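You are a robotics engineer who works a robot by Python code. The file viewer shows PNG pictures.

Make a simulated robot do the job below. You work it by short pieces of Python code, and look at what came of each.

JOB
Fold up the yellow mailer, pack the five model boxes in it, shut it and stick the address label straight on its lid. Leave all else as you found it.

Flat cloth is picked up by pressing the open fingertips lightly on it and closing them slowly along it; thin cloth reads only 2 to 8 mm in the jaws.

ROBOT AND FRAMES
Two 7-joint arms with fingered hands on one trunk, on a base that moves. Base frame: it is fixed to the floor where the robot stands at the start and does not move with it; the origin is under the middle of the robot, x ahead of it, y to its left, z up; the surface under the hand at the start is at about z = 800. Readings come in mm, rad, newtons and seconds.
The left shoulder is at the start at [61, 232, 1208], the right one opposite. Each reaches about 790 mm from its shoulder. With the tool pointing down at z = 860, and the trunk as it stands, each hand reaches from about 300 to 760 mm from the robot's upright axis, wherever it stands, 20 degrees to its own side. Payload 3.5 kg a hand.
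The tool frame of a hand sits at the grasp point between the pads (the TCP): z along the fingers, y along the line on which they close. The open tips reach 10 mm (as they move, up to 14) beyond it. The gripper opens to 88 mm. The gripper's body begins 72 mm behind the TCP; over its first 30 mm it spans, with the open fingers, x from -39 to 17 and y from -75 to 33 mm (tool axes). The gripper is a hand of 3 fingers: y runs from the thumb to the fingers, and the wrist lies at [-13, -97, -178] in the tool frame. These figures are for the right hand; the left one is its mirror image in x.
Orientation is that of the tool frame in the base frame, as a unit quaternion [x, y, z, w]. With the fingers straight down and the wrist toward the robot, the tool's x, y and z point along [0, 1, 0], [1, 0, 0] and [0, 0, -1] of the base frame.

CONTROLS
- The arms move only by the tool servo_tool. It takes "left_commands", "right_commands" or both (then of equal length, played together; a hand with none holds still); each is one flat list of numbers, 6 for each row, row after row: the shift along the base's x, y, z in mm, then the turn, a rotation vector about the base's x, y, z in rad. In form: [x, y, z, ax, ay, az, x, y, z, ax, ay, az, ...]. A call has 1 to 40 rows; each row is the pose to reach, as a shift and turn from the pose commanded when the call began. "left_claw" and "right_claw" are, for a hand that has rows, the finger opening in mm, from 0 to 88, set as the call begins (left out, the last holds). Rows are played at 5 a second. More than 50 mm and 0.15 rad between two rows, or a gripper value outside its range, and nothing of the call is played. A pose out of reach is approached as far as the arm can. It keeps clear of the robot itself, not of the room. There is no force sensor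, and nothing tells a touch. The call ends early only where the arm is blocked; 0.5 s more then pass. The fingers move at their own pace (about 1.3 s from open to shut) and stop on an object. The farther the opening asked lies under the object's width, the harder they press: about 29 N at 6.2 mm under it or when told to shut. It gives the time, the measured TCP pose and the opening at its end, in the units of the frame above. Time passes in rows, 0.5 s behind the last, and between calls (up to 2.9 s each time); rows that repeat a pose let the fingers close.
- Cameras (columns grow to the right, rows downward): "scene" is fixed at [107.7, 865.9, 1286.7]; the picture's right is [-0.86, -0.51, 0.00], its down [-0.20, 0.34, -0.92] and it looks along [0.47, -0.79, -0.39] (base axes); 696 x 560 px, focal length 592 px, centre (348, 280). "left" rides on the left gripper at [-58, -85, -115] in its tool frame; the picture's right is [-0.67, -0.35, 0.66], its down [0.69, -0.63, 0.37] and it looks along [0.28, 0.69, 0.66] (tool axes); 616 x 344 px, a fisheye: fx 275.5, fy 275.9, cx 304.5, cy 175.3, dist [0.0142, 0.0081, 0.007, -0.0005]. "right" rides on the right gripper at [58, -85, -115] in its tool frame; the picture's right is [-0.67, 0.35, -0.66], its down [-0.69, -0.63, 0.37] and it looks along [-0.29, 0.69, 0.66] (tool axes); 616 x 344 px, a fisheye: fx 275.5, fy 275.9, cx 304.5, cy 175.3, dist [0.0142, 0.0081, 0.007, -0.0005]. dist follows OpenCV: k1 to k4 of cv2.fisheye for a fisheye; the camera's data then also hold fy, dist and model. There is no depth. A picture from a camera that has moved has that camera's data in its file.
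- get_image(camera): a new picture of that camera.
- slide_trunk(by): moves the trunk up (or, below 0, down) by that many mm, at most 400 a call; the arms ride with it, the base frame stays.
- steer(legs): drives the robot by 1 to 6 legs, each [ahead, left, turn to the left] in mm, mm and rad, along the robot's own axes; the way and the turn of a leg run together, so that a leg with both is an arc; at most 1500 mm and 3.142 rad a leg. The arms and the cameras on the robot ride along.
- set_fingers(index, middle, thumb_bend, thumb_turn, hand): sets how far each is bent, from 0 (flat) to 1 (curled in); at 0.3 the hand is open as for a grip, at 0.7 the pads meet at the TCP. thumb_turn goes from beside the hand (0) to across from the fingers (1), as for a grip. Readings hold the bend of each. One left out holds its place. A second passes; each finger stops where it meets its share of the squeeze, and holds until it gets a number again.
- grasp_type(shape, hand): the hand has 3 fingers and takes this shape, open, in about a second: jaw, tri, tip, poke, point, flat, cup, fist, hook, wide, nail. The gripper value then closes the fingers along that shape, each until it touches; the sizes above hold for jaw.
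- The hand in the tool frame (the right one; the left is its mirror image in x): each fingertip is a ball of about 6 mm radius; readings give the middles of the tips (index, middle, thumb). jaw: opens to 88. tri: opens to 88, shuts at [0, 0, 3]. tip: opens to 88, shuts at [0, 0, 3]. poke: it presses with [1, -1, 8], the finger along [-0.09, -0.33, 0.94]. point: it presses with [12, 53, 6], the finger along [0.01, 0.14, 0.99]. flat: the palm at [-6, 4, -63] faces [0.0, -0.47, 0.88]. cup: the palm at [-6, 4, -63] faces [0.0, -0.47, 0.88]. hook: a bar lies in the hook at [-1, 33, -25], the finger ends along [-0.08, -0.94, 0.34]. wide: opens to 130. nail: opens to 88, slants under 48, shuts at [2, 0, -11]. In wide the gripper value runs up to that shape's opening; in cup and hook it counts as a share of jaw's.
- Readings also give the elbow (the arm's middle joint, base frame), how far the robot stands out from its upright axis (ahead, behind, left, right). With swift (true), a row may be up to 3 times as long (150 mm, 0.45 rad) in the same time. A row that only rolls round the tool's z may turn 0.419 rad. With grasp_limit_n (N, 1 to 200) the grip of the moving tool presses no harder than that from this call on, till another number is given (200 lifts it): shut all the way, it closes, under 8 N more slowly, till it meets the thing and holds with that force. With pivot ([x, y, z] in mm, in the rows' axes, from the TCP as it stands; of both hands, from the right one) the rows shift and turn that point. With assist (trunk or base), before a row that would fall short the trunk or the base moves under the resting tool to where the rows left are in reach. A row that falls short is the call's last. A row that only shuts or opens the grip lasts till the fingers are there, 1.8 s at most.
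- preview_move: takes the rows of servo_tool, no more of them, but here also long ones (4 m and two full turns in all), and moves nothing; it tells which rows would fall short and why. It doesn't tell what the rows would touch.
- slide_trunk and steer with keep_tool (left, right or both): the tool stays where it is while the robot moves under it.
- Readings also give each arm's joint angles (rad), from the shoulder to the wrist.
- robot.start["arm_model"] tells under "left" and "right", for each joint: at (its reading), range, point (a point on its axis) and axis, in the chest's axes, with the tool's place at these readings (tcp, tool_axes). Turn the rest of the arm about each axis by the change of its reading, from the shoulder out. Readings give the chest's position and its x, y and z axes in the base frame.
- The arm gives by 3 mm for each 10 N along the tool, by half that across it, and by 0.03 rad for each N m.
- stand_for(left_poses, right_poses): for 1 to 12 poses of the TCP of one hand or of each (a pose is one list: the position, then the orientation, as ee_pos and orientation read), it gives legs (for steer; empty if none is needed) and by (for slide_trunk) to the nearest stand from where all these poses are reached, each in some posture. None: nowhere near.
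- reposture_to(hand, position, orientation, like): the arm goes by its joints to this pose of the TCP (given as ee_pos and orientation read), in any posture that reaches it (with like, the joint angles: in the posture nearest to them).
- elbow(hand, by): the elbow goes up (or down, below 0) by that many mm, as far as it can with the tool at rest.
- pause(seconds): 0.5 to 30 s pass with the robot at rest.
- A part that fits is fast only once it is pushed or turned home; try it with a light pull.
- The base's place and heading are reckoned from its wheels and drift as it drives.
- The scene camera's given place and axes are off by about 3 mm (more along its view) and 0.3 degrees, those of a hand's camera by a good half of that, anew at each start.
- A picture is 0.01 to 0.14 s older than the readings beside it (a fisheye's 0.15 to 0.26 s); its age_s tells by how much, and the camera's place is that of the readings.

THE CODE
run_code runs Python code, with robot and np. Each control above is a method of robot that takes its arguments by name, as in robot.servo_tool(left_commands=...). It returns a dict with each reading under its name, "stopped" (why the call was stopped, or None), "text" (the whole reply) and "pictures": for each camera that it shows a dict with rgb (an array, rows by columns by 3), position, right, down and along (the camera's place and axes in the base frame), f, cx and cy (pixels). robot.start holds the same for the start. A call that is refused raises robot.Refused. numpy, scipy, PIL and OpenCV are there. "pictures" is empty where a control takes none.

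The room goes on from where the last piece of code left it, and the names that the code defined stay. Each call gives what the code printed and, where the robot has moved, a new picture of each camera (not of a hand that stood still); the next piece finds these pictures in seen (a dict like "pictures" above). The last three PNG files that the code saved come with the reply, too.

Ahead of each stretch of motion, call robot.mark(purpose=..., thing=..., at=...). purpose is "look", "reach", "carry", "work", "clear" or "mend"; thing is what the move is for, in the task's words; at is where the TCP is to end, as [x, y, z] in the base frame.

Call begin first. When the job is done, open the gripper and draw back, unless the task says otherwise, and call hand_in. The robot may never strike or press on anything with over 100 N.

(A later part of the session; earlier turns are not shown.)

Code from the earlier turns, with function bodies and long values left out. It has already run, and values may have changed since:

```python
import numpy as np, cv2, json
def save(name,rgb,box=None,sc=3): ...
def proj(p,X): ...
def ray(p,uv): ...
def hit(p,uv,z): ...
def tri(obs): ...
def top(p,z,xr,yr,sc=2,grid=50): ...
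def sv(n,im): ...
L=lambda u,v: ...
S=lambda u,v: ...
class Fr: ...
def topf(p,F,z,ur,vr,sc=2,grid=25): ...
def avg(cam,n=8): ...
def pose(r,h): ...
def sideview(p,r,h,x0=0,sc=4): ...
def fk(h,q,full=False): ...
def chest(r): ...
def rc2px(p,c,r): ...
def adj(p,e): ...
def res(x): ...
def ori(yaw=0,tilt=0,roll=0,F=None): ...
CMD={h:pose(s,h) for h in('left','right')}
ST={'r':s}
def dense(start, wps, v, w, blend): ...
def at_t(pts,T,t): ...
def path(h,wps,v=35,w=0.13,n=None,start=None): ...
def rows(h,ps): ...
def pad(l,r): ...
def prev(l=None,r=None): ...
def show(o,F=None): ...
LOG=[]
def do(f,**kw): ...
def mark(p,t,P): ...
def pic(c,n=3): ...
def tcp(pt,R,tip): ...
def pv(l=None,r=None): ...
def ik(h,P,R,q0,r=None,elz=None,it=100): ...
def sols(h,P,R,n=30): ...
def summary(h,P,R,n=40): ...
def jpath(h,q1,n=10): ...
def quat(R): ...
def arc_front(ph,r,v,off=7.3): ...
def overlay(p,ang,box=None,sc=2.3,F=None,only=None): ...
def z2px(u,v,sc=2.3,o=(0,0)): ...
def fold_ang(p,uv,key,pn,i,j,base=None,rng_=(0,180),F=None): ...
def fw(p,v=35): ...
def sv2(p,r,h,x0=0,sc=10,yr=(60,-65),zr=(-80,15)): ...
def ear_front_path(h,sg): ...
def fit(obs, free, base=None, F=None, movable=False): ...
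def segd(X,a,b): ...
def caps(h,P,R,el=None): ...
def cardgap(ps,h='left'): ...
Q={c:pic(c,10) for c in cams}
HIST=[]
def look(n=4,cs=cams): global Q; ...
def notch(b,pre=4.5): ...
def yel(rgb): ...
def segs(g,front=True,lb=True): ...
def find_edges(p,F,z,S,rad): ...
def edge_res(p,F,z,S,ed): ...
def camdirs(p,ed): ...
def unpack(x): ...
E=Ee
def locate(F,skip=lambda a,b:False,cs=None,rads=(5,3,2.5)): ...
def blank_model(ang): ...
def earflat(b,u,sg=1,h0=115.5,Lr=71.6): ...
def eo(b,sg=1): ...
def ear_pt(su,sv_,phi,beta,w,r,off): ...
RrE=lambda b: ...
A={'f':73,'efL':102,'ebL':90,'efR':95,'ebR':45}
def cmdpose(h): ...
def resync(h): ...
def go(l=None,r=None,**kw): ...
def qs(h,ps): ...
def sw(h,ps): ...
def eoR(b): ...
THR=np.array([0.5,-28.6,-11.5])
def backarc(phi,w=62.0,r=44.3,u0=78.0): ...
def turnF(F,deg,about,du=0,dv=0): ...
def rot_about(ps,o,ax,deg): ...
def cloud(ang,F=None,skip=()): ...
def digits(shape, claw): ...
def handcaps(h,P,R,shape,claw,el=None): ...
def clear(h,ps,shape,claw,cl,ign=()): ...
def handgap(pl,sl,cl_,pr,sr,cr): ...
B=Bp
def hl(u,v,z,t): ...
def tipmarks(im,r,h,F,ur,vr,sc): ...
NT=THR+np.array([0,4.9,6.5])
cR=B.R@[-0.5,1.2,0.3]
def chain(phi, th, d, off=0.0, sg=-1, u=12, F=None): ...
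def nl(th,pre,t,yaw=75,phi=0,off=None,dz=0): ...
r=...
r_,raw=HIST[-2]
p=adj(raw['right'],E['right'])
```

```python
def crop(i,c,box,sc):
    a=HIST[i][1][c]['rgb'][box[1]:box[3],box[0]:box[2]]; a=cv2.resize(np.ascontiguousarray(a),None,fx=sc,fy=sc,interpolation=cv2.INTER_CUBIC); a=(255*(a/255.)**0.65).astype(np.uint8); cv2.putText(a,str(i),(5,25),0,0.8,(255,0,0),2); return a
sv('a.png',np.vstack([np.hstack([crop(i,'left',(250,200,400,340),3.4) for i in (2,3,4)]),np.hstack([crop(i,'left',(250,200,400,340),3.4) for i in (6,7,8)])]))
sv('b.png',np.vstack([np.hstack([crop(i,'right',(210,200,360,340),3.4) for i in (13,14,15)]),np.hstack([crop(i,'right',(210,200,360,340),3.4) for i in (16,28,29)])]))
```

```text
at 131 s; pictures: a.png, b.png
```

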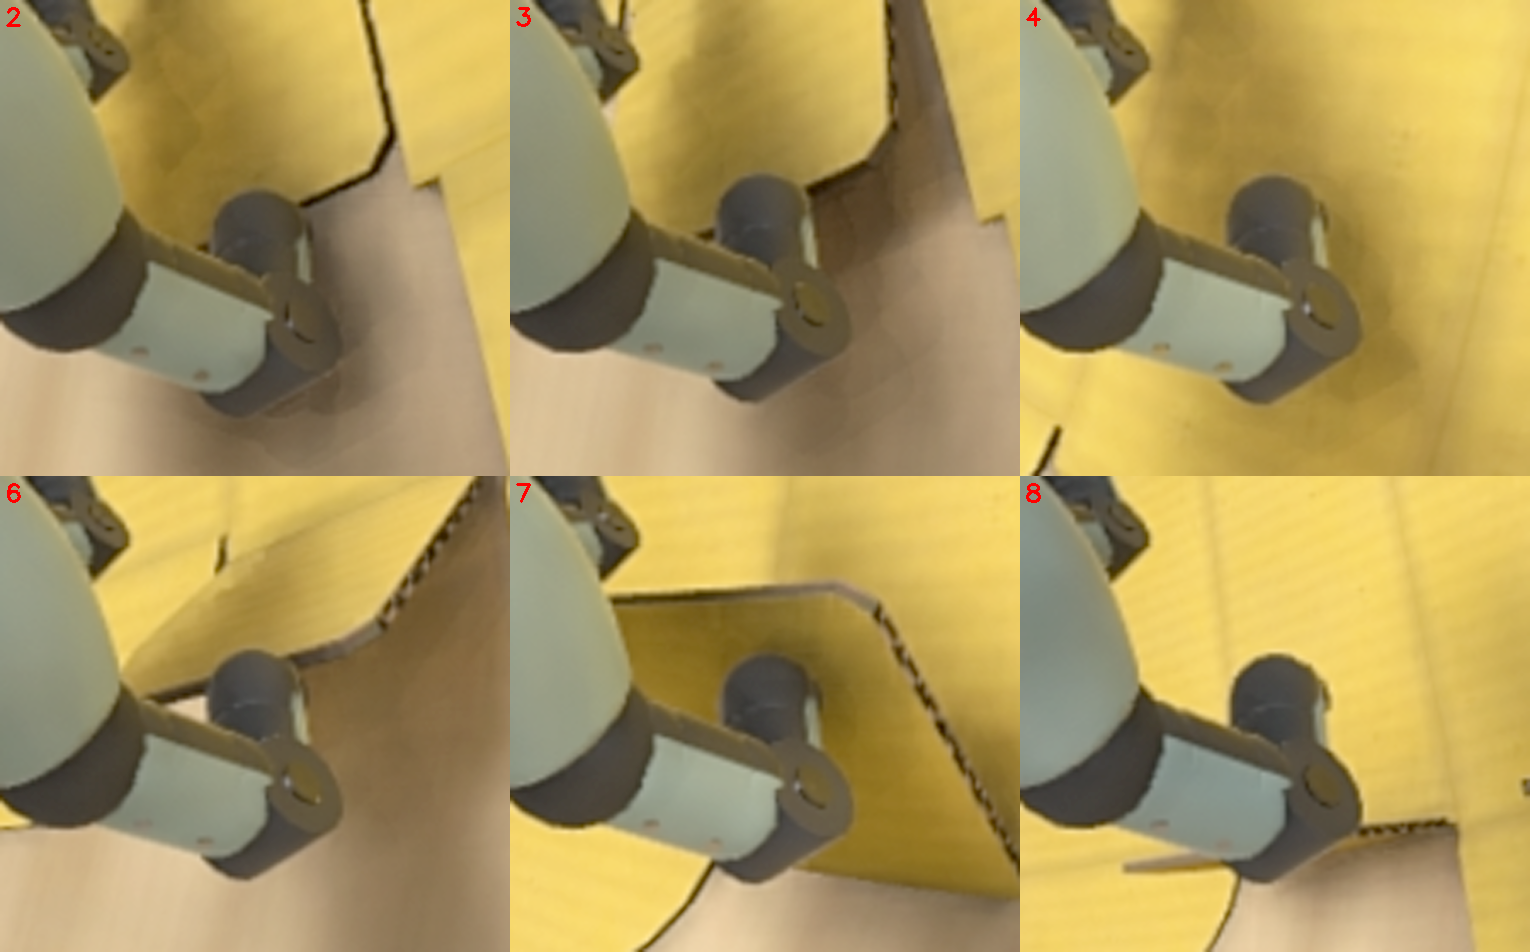

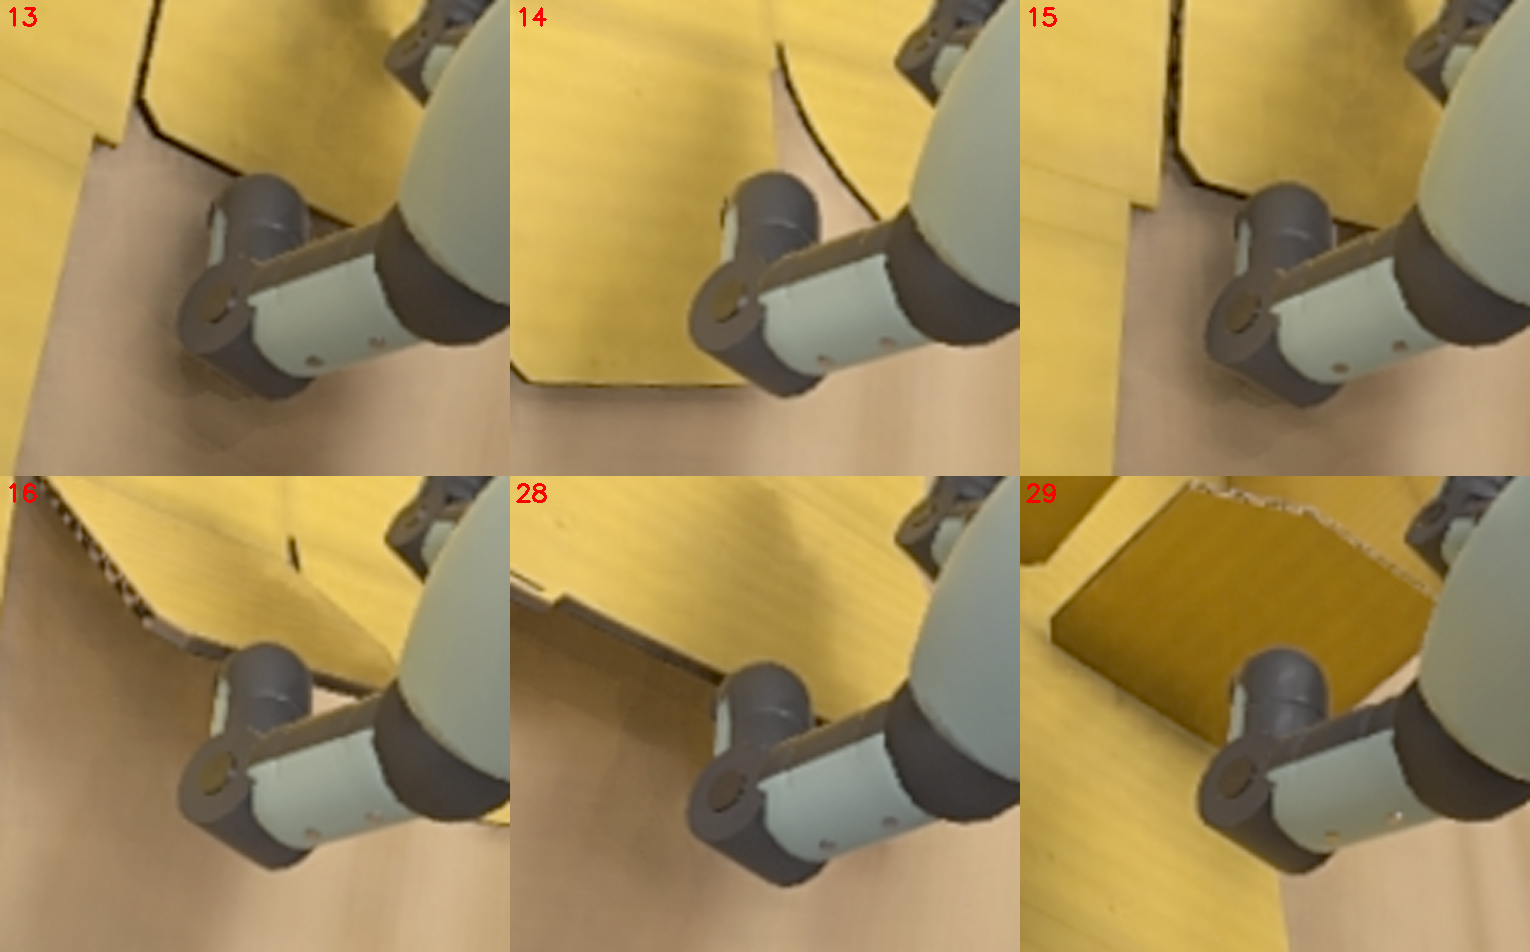

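```python
for i in (2,3,6,13,15,16,28):
    r_=HIST[i][0]; h='left' if i<9 else 'right'; P,R=pose(r_,h)
    print(i,h,'yaw(world)',round(np.degrees(np.arctan2(R[1,1],R[0,1])),1),'tilt',round(np.degrees(np.arcsin(R[2,1])),1),'roll',round(np.degrees(np.arcsin(R[2,0])),1),r_[h+'_bend'],r_[h+'_grip_width'],r_[h+'_fingertips'][2])
for o in LOG:
    if 48<o['clock']<103 :
        s=''
        for h in('left','right'):
            if o[h+'_shape']=='nail':
                P,R=pose(o,h); s+=f" {h} {np.round(P+R@np.array(o[h+'_fingertips'][2])-[0,0,800],1)} tip {o[h+'_fingertips'][2]} w {o[h+'_grip_width']} yaw {np.degrees(np.arctan2(R[1,1],R[0,1])):.0f}"
        print(o['clock'],s)
```

```text
2 left yaw(world) -75.0 tilt 7.7 roll 0.3 [0.57, 0.93, 0.38, 1.0] 45.3 [1.9, -30.2, -10.8]
3 left yaw(world) -75.3 tilt 7.7 roll 0.5 [0.57, 0.93, 0.38, 1.0] 44.0 [-0.2, -27.8, -12.5]
6 left yaw(world) -68.0 tilt 8.1 roll 0.1 [0.57, 0.93, 0.38, 1.0] 44.1 [-0.2, -27.8, -12.5]
13 right yaw(world) 72.8 tilt 8.3 roll -0.1 [0.57, 0.93, 0.38, 1.0] 43.7 [1.3, -29.7, -10.8]
15 right yaw(world) 63.9 tilt 7.7 roll -0.2 [0.57, 0.93, 0.38, 1.0] 42.9 [-0.5, -28.7, -11.3]
16 right yaw(world) 64.4 tilt 7.9 roll -0.2 [0.57, 0.93, 0.38, 1.0] 43.2 [0.6, -27.6, -12.3]
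28 right yaw(world) 68.2 tilt 8.0 roll -0.2 [0.57, 0.93, 0.38, 1.0] 46.7 [-0.5, -29.7, -11.3]
49.6  left [597.6  52.2  27.3] tip [0.0, -28.6, -11.5] w 44.0 yaw -75
51.1  left [597.7  52.9   8.8] tip [0.0, -28.6, -11.5] w 44.5 yaw -75
53.0  left [598.5  57.6   5.8] tip [1.9, -30.2, -10.8] w 45.3 yaw -75
54.5  left [597.6  50.4  31.9] tip [-0.2, -27.8, -12.5] w 44.0 yaw -75
58.5  left [596.8 -81.5  21.5] tip [-0.2, -27.8, -12.5] w 44.1 yaw -45
62.6  left [596.8  33.5  55.5] tip [-0.2, -27.8, -12.5] w 44.1 yaw -68
64.8  left [594.5 -47.1  58.8] tip [-0.2, -28.4, -10.9] w 44.3 yaw -55
68.7  left [533.3 -29.4 135. ] tip [-0.2, -28.4, -10.9] w 44.5 yaw -72
69.6 
73.8 
77.9 
81.2 
84.4 
85.3  right [ 464.  -358.    94.2] tip [-0.2, -48.8, 1.5] w 78.4 yaw 53
87.8  right [ 585.2 -336.9   12.9] tip [1.3, -29.7, -10.8] w 43.7 yaw 73
88.8  right [ 585.7 -333.7    7.7] tip [1.3, -29.7, -10.8] w 43.7 yaw 73
92.7  right [ 585.8 -306.5   53.6] tip [0.4, -28.4, -11.6] w 43.7 yaw 58
94.7  right [ 585.8 -328.5    6.3] tip [-0.5, -28.7, -11.3] w 42.9 yaw 64
96.8  right [ 584.6 -306.8   56. ] tip [0.6, -27.6, -12.3] w 43.2 yaw 64
102.4  right [ 611.4 -276.4   62.1] tip [-0.5, -29.0, -10.3] w 42.8 yaw 87
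at 131 s; pictures: none, as the robot has not moved
```

```python
def tb(v,z,t=8,yaw=66,u=12):
    P,R=tcp(B.w(u,v,z),ori(yaw,t,0),THR); return (P+cR,R)
r=path('right',[tb(-262,34,14,71),tb(-281,14,8,66)+(16,),tb(-279.5,2.6)+(7,)],v=28,w=0.12)
r+=[tb(-276.5,2.5),tb(-273.5,2.5),tb(-271,2.5),tb(-270.3,2.5),tb(-270.3,2.5)]
print(len(r),pv(r=r))
mark('mend','right side flap of the mailer',r[-1][0])
o=go(r=r); look()
A.update(pR=0,iR=0)
sv('a.png',np.hstack([crop(i,'right',(210,200,360,340),3.4) for i in (15,28,-1)]))
```

```text
13 every row is in reach
t 133.3 stopped None
left tcp(box) [-29.8  92.1  59.8] err [ 1.1 -0.7  7.7] [ 0.3 -0.8 -0.3] w 127.9 wide [0.14, 0.16, 0.0, 1.0]
   tips tool [[-4.6, 69.3, -11.7], [8.6, 70.4, -11.0], [-1.1, -70.7, -13.4]] box [[38.1, 102.7, 74.9], [36.3, 115.8, 74.3], [-99.1, 75.4, 69.7]]
   q [1.85, 0.323, -2.047, 1.744, 1.237, -1.311, 2.634] elbow [359.4, 194.1, 1235.2]
right tcp(box) [  24.6 -243.4   -0.3] err [ 0.5 -1.4  4.3] [-0.1 -0.   0.1] w 44.4 nail [0.57, 0.93, 0.38, 1.0]
   tips tool [[0.7, 27.8, -11.0], [-6.9, -3.2, -38.7], [-0.4, -29.2, -11.6]] box [[34.5, -219.3, 14.4], [27.4, -253.9, 37.6], [12.6, -271.4, 7.2]]
   q [0.412, 1.047, -0.469, 1.374, 2.128, -1.079, -0.887] elbow [149.6, -484.8, 1037.9]
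chest [1.0, -2.2, 1183.2] [-1.4, 4.1, 0.002]
at 133 s; pictures: scene, right, a.png
```

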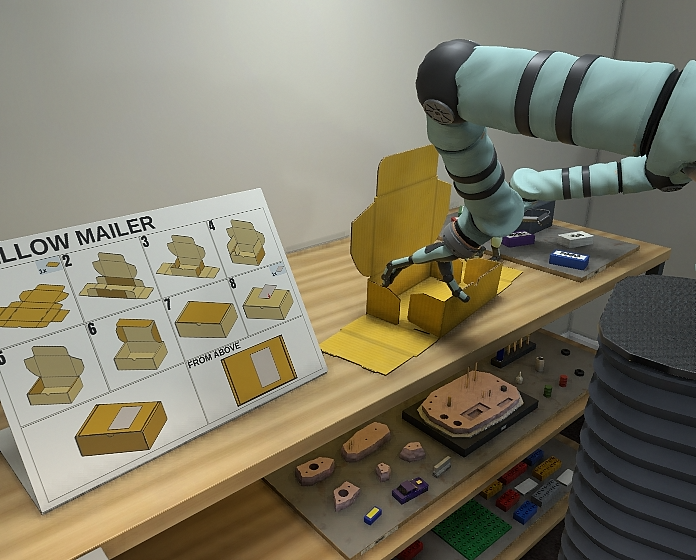

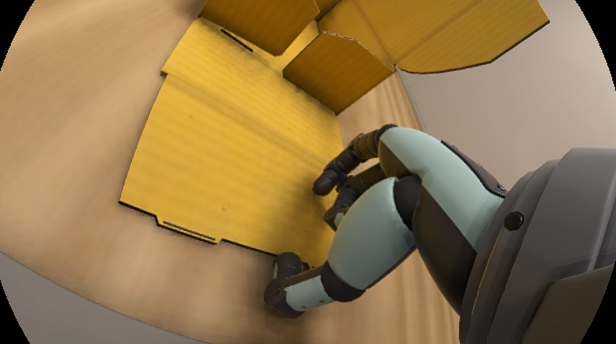

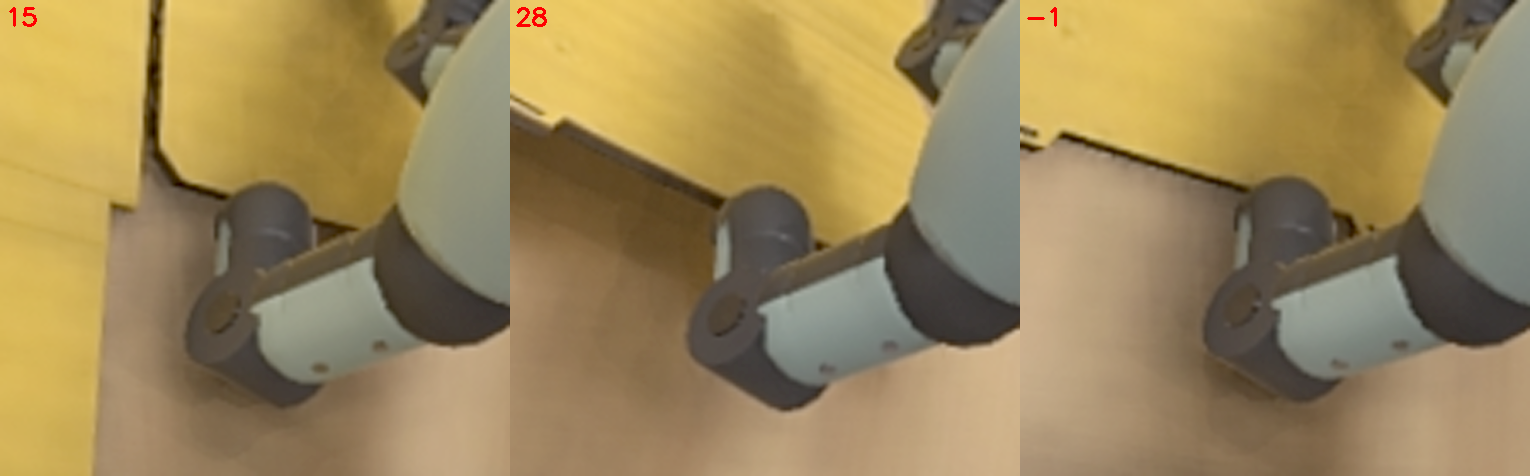

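```python
ur,vr=(-110,110),(-330,-90)
sv('a.png',tipmarks(topf(Q['right'],B,1.7,ur,vr,4,10),ST['r'],'right',B,ur,vr,4))
r_,raw=HIST[15]; p=adj(raw['right'],E['right']); Fo=Fr(493.9,-132.5,np.radians(-1.64))
sv('b.png',np.hstack([tipmarks(topf(p,Fo,1.7,(60,140),(-220,-160),8,10),r_,'right',Fo,(60,140),(-220,-160),8),tipmarks(topf(Q['right'],B,1.7,(-25,55),(-300,-240),8,10),ST['r'],'right',B,(-25,55),(-300,-240),8)]))
```

```text
at 133 s; pictures: a.png, b.png
```

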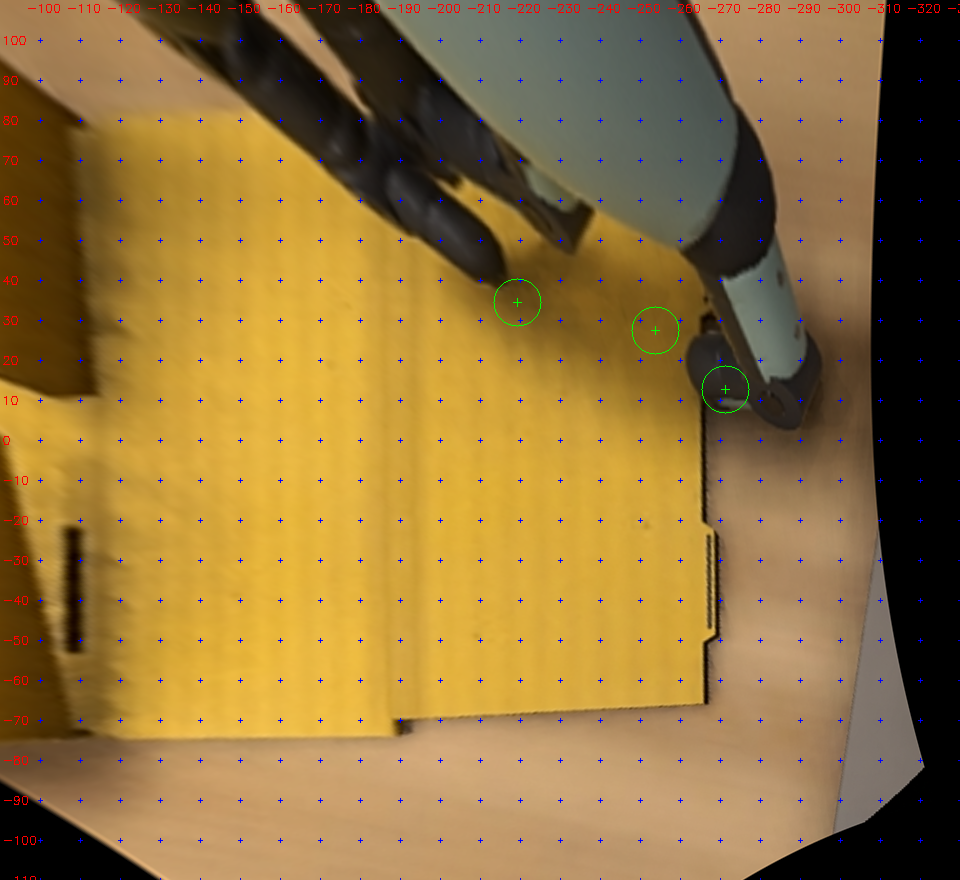

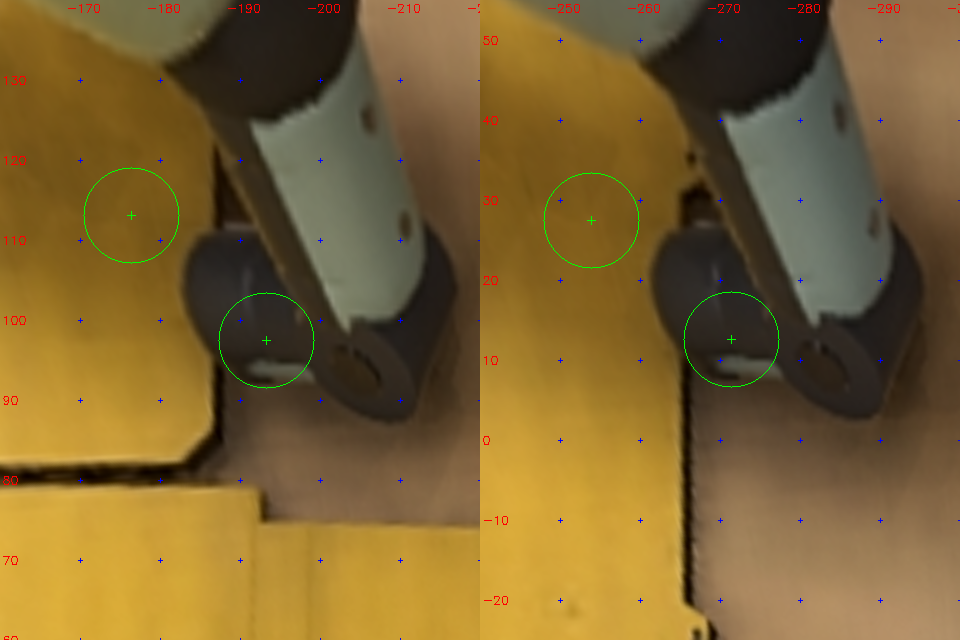

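```python
sv('a.png',np.vstack([np.hstack([crop(i,'left',(220,110,350,230),5) for i in ii]) for ii in ((27,28),(29,30))]))
sv('b.png',np.vstack([np.hstack([crop(i,'scene',(315,300,445,385),5) for i in ii]) for ii in ((27,28),(29,30))]))
def shift(i,j,c,box):
    a=[cv2.cvtColor(HIST[k][1][c]['rgb'][box[1]:box[3],box[0]:box[2]],cv2.COLOR_RGB2GRAY).astype(np.float32) for k in (i,j)]
    w=np.eye(2,3,dtype=np.float32); cv2.findTransformECC(a[0],a[1],w,cv2.MOTION_TRANSLATION,(3,100,1e-5),None,1); return np.round(w[:,2],2)
for j in (28,29,30): print(j,shift(27,j,'scene',(345,350,420,382)),shift(27,j,'left',(314,168,338,206)),shift(27,j,'left',(515,15,560,45)))
print(proj(Q['scene'],B.w(0,268,2))-proj(Q['scene'],B.w(0,264,2)))
```

```text
28 [-0.77  0.22] [-0.42  0.4 ] [-0.44  0.16]
29 [-0.99  0.03] [-1. -0.] [-1.33  0.15]
30 [-0.96  0.04] [-1.61 -0.23] [-1.94 -0.47]
[-1.51696416  1.00434378]
at 133 s; pictures: a.png, b.png
```

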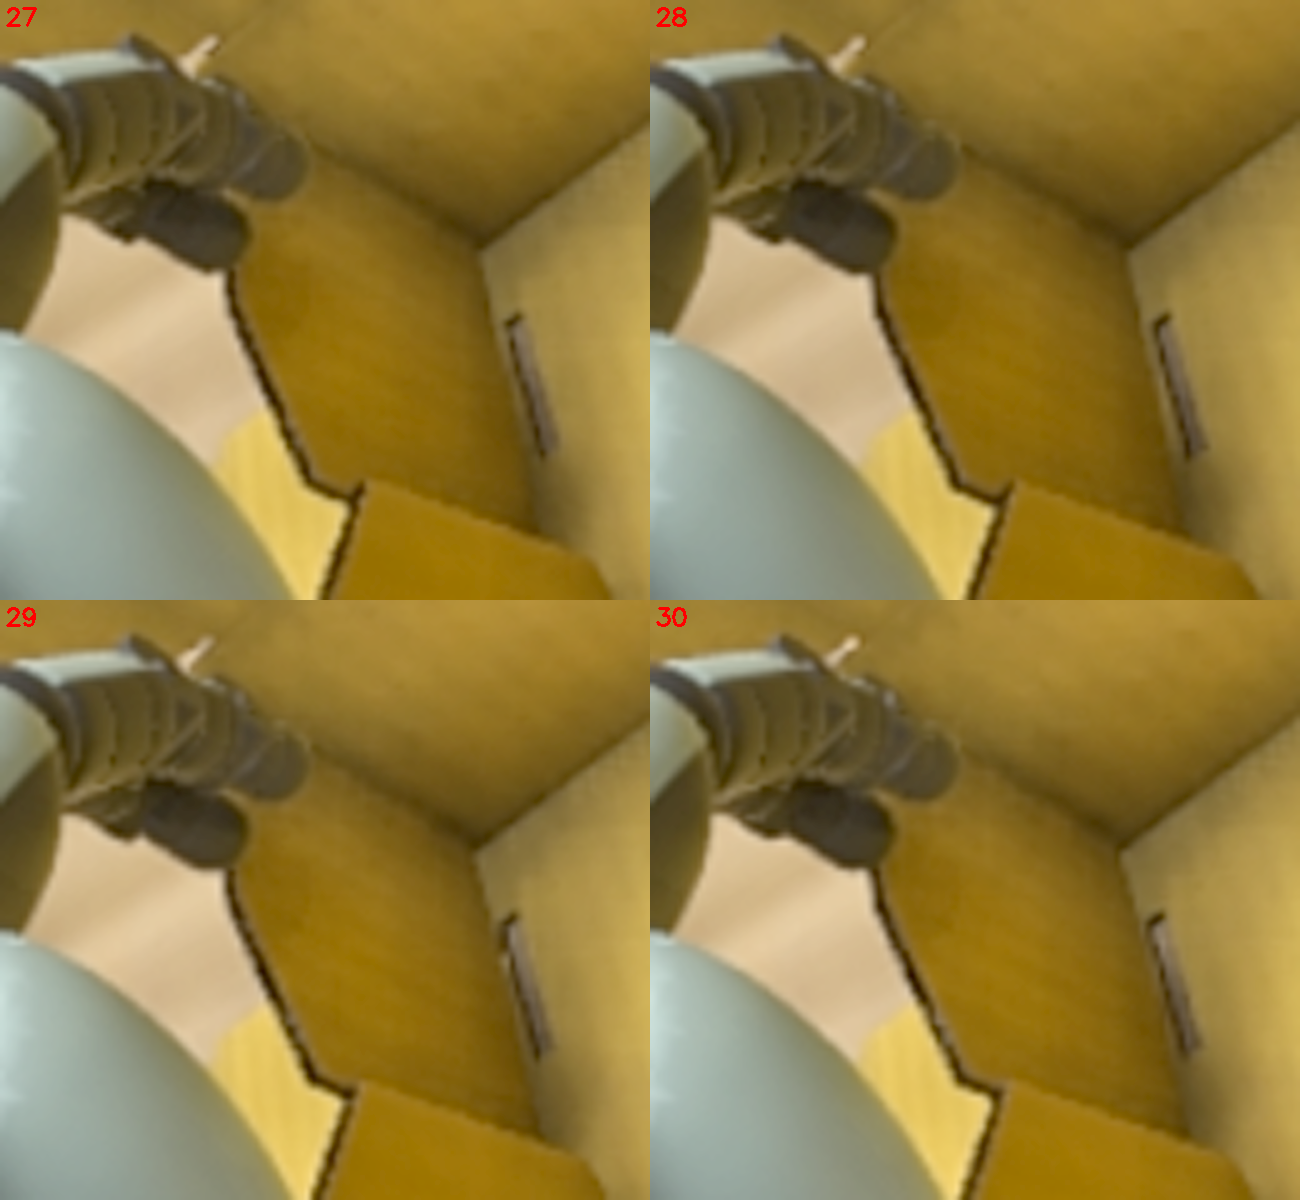

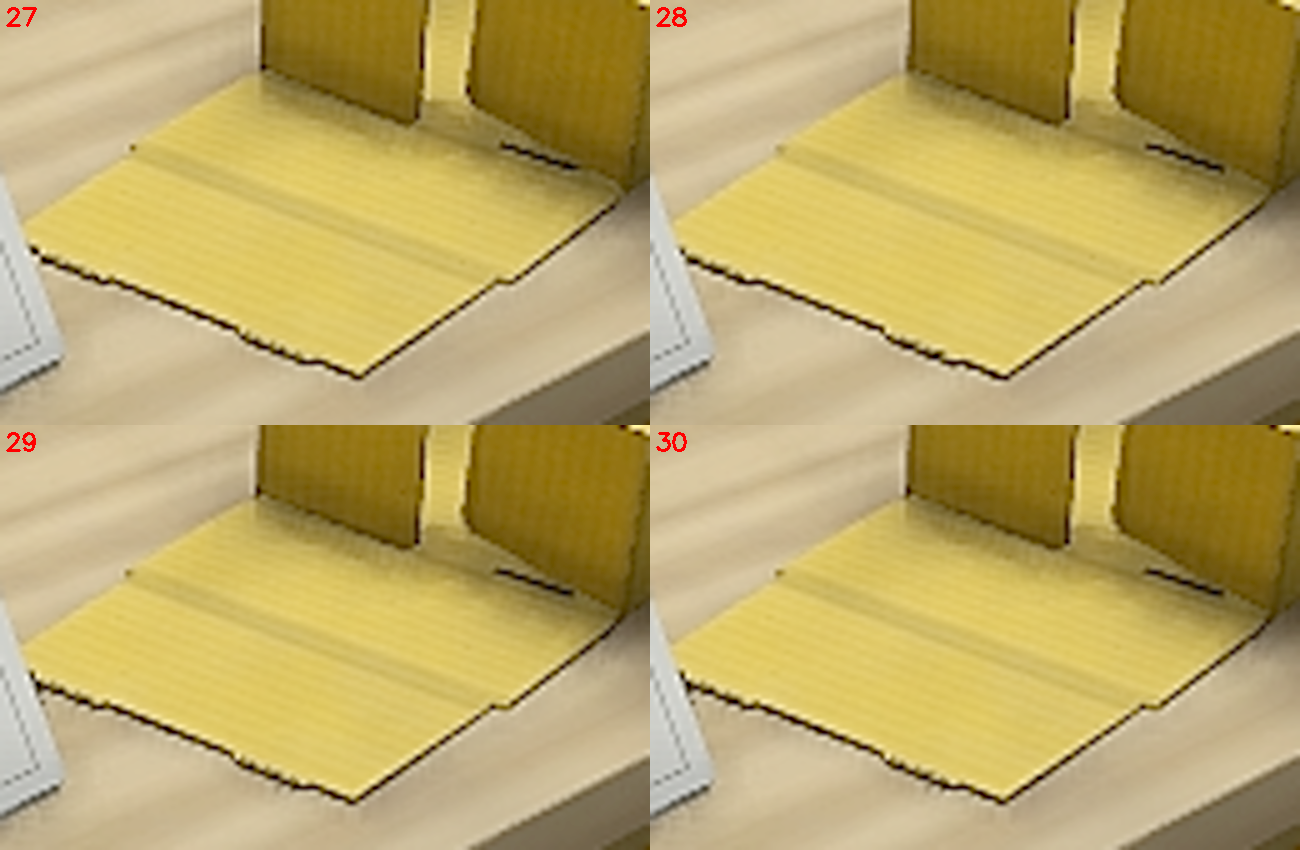

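```python
r=[tb(-268.6,2.5),tb(-267.3,2.5)]
o=go(r=r); look()
sv('a.png',np.hstack([crop(i,'right',(210,200,360,340),3.4) for i in (15,-2,-1)]))
sv('b.png',tipmarks(topf(Q['right'],B,1.7,ur,vr,4,10),ST['r'],'right',B,ur,vr,4))
```

```text
t 134.0 stopped None
left tcp(box) [-29.8  91.7  60.1] err [ 1.1 -1.1  8. ] [ 0.4 -1.1 -0.5] w 127.2 wide [0.14, 0.16, 0.0, 1.0]
   tips tool [[-4.6, 69.3, -11.7], [10.8, 69.9, -9.8], [-1.5, -69.8, -12.4]] box [[38.1, 102.1, 75.6], [35.5, 117.3, 73.8], [-98.2, 75.0, 68.6]]
   q [1.85, 0.323, -2.049, 1.745, 1.236, -1.312, 2.639] elbow [359.4, 194.1, 1235.2]
right tcp(box) [  25.  -242.8   -0.8] err [ 0.9 -3.8  3.8] [-0.1 -0.   0.1] w 45.2 nail [0.57, 0.93, 0.38, 1.0]
   tips tool [[0.7, 27.8, -11.0], [-6.9, -3.2, -38.7], [-1.2, -30.0, -10.6]] box [[34.9, -218.7, 13.9], [27.9, -253.3, 37.1], [13.5, -271.8, 5.6]]
   q [0.414, 1.047, -0.471, 1.377, 2.122, -1.077, -0.88] elbow [149.6, -484.8, 1037.9]
chest [0.3, -1.9, 1184.1] [-1.4, 4.1, 0.002]
at 134 s; pictures: scene, a.png, b.png
```

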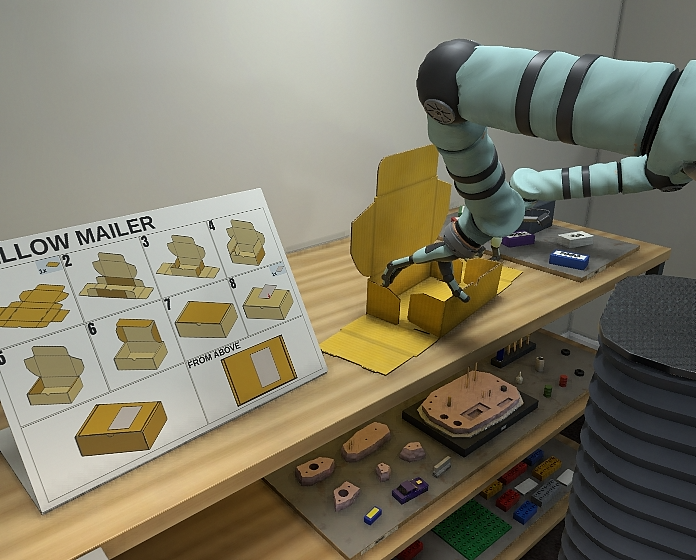

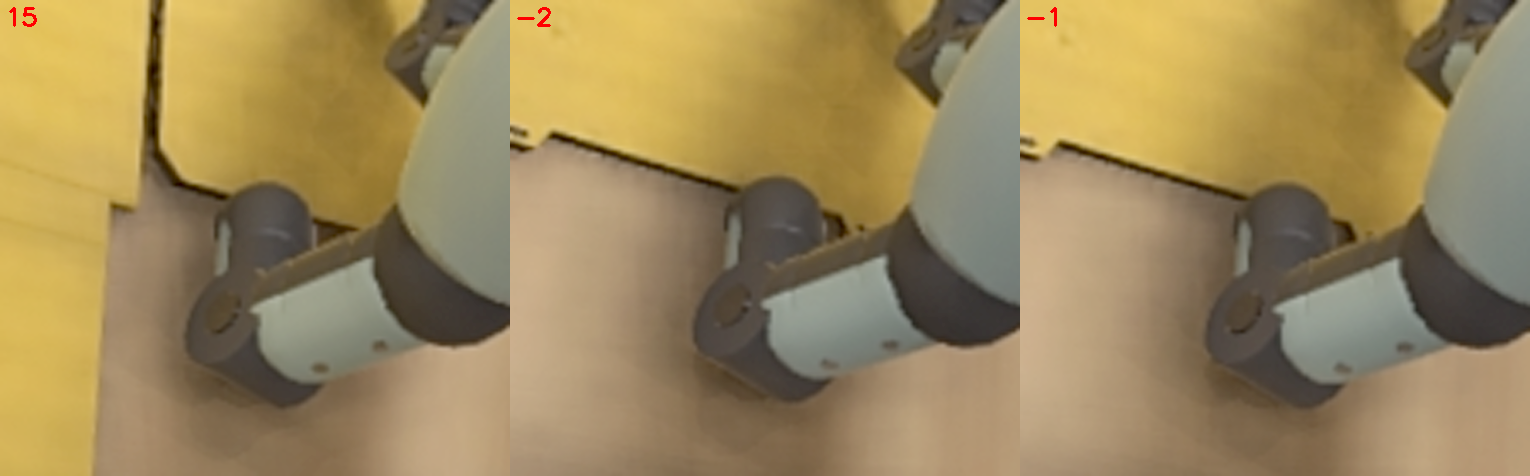

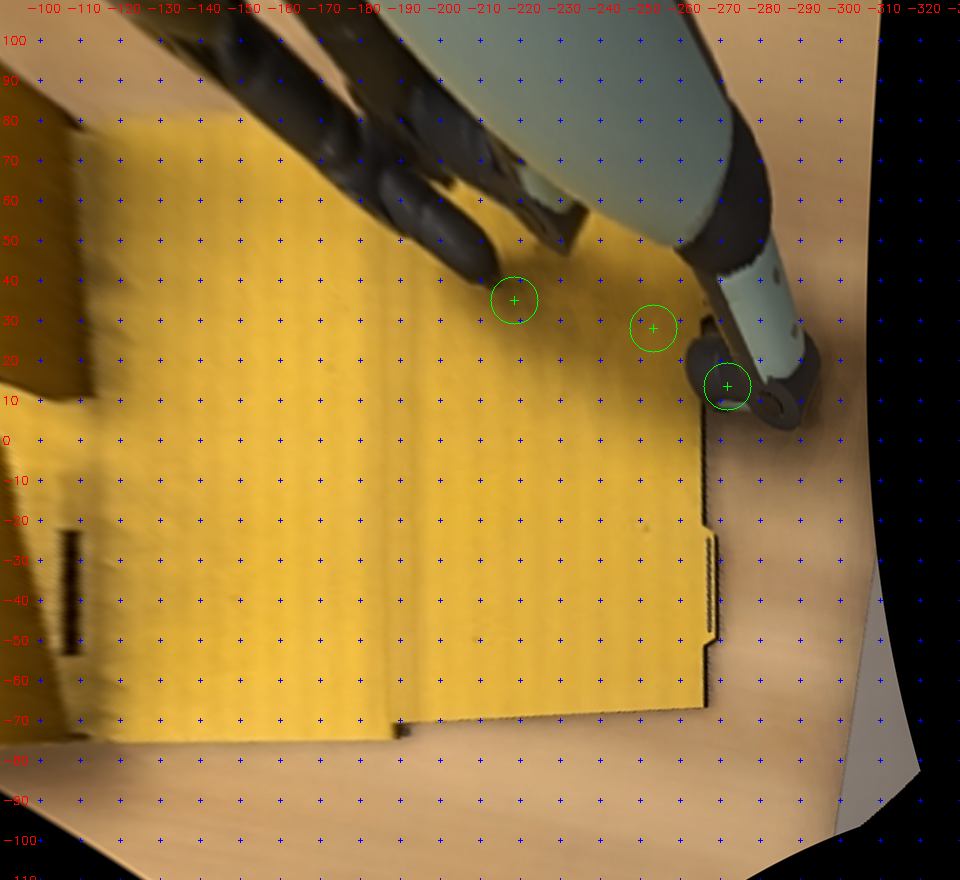

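```python
o_=B.w(0,3.6,0); BR=Fr(o_[0],o_[1],B.a)
def nl(th,pre,t,yaw=66,phi=0,off=0.5,dz=0,u=14):
    P,R=tcp(chain(phi,th,71.0-pre,off,u=u,F=BR),ori(yaw,t,0),NT); return (P+cR+[0,0,dz],R)
print(np.round(B.l(CMD['right'][0]),1),np.round(B.l(nl(0,3.7,8,dz=-3.5)[0]),1))
r=[nl(0,4,8,dz=-1)]+[nl(a,b,8) for a,b in zip([3,8,15,23,31,39,45],[4.2,4.5,4.8,5.2,5.6,6,6.3])]
mark('work','right side flap of the mailer',r[-1][0])
o=go(r=r); look()
A.update(pR=22,iR=23)
sv('a.png',np.hstack([crop(i,'right',(210,200,360,340),3.4) for i in (16,28,-1)]))
sv('b.png',overlay(Q['right'],A,(60,0,420,344),3.2,BR))
```

```text
[  24.1 -239.    -4.6] [  23.8 -238.6   -4.5]
t 136.0 stopped None
left tcp(box) [-28.7  92.7  60.5] err [ 2.2 -0.1  8.4] [ 0.4 -1.1 -0.2] w 127.7 wide [0.14, 0.16, 0.0, 1.0]
   tips tool [[-4.6, 69.3, -11.7], [9.5, 70.1, -10.2], [-1.4, -70.4, -13.2]] box [[39.2, 103.3, 76.0], [36.9, 117.3, 74.6], [-97.6, 75.6, 69.8]]
   q [1.854, 0.321, -2.049, 1.747, 1.237, -1.318, 2.644] elbow [359.4, 194.1, 1235.2]
right tcp(box) [  22.6 -217.4   47.2] err [-1.2 -0.5 -0.4] [ 0.2 -0.  -0.2] w 44.1 nail [0.57, 0.93, 0.38, 1.0]
   tips tool [[0.7, 27.8, -11.0], [-6.9, -3.2, -38.7], [1.0, -28.0, -12.1]] box [[32.6, -193.5, 62.1], [25.3, -228.2, 85.0], [9.6, -243.9, 55.2]]
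   q [0.442, 1.129, -0.48, 1.546, 2.089, -1.054, -0.702] elbow [150.7, -500.0, 1060.3]
chest [1.1, -0.9, 1184.1] [-1.4, 4.2, 0.002]
at 136 s; pictures: scene, right, a.png, b.png
```

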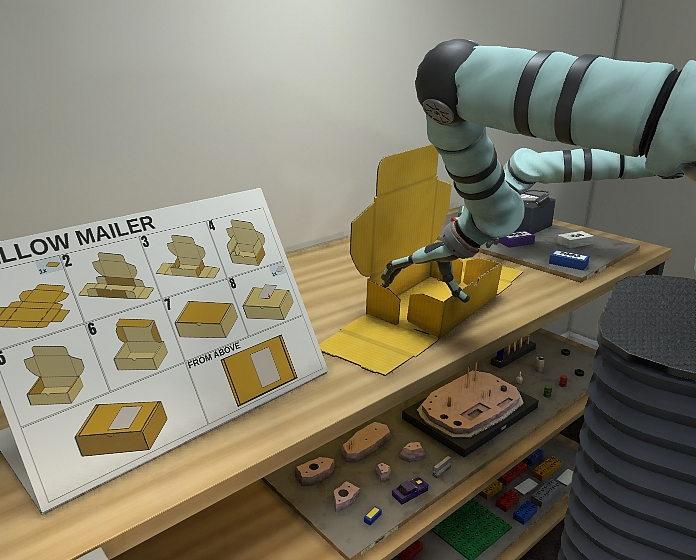

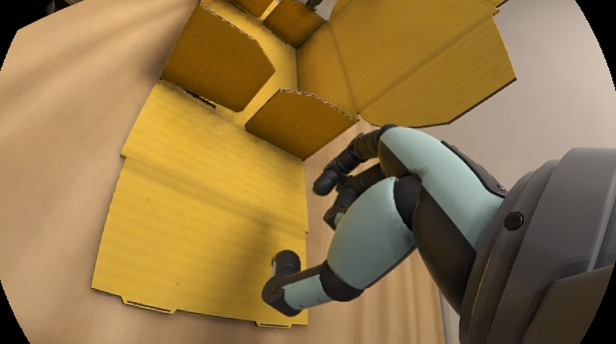

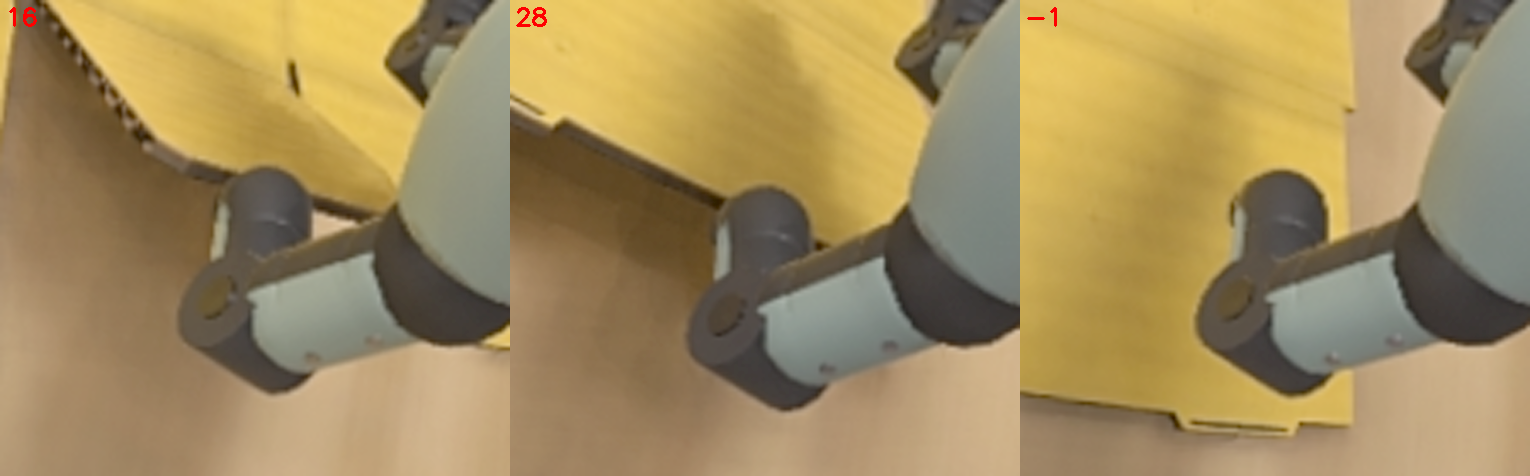

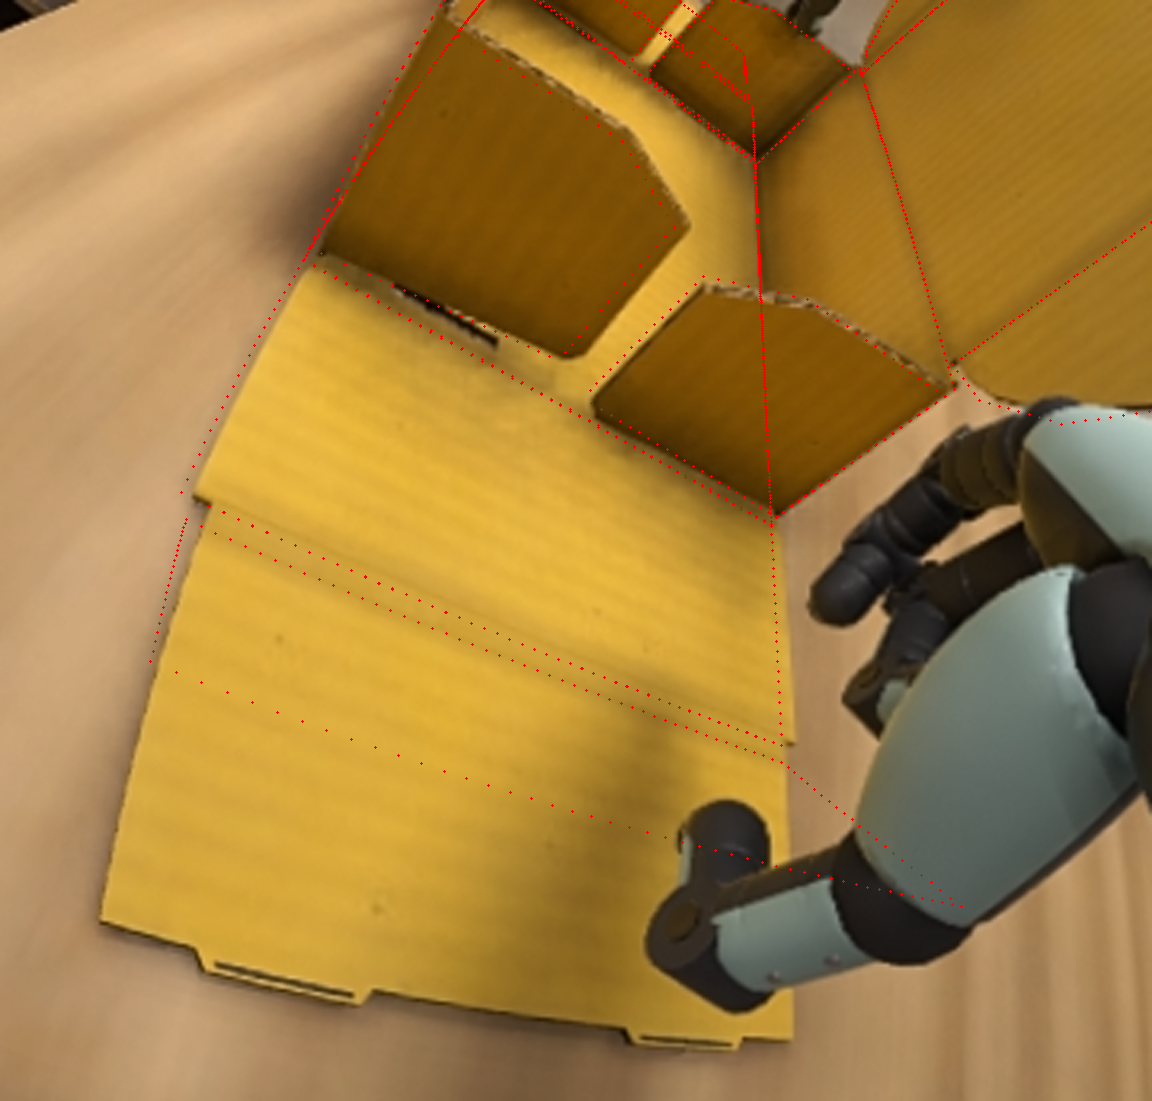

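```python
mark('mend','right side flap of the mailer',CMD['right'][0])
o=do('set_fingers',index=0.12,middle=0.12,thumb_bend=0.0,thumb_turn=0.0,hand='right'); look()
save('a.png',Q['right']['rgb'],None,2); save('b.png',Q['scene']['rgb'],(380,170,600,330),5)
```

```text
t 137.2 stopped None
left tcp(box) [-29.   92.3  60.3] err [ 2.  -0.5  8.2] [ 0.3 -1.  -0.4] w 127.8 wide [0.14, 0.16, 0.0, 1.0]
   tips tool [[-4.6, 69.3, -11.7], [9.0, 70.1, -10.7], [-1.2, -69.9, -11.5]] box [[39.0, 102.8, 75.6], [36.9, 116.3, 74.7], [-97.4, 75.8, 68.1]]
   q [1.852, 0.323, -2.047, 1.745, 1.237, -1.314, 2.639] elbow [359.4, 194.1, 1235.2]
right tcp(box) [  22.5 -217.5   47. ] err [-1.3 -0.6 -0.6] [ 0.3 -0.2 -0.1] w 92.5 fingers [0.35, 0.66, 0.06, 0.92]
   tips tool [[5.4, 48.8, -2.4], [-9.3, 20.3, -9.1], [17.4, -59.3, -4.1]] box [[37.1, -171.6, 56.5], [38.6, -204.2, 59.0], [-17.6, -264.5, 42.4]]
   q [0.44, 1.129, -0.48, 1.546, 2.091, -1.054, -0.703] elbow [150.7, -500.0, 1060.3]
chest [1.2, -1.1, 1184.1] [-1.4, 4.1, 0.002]
at 137 s; pictures: scene, right, a.png, b.png
```

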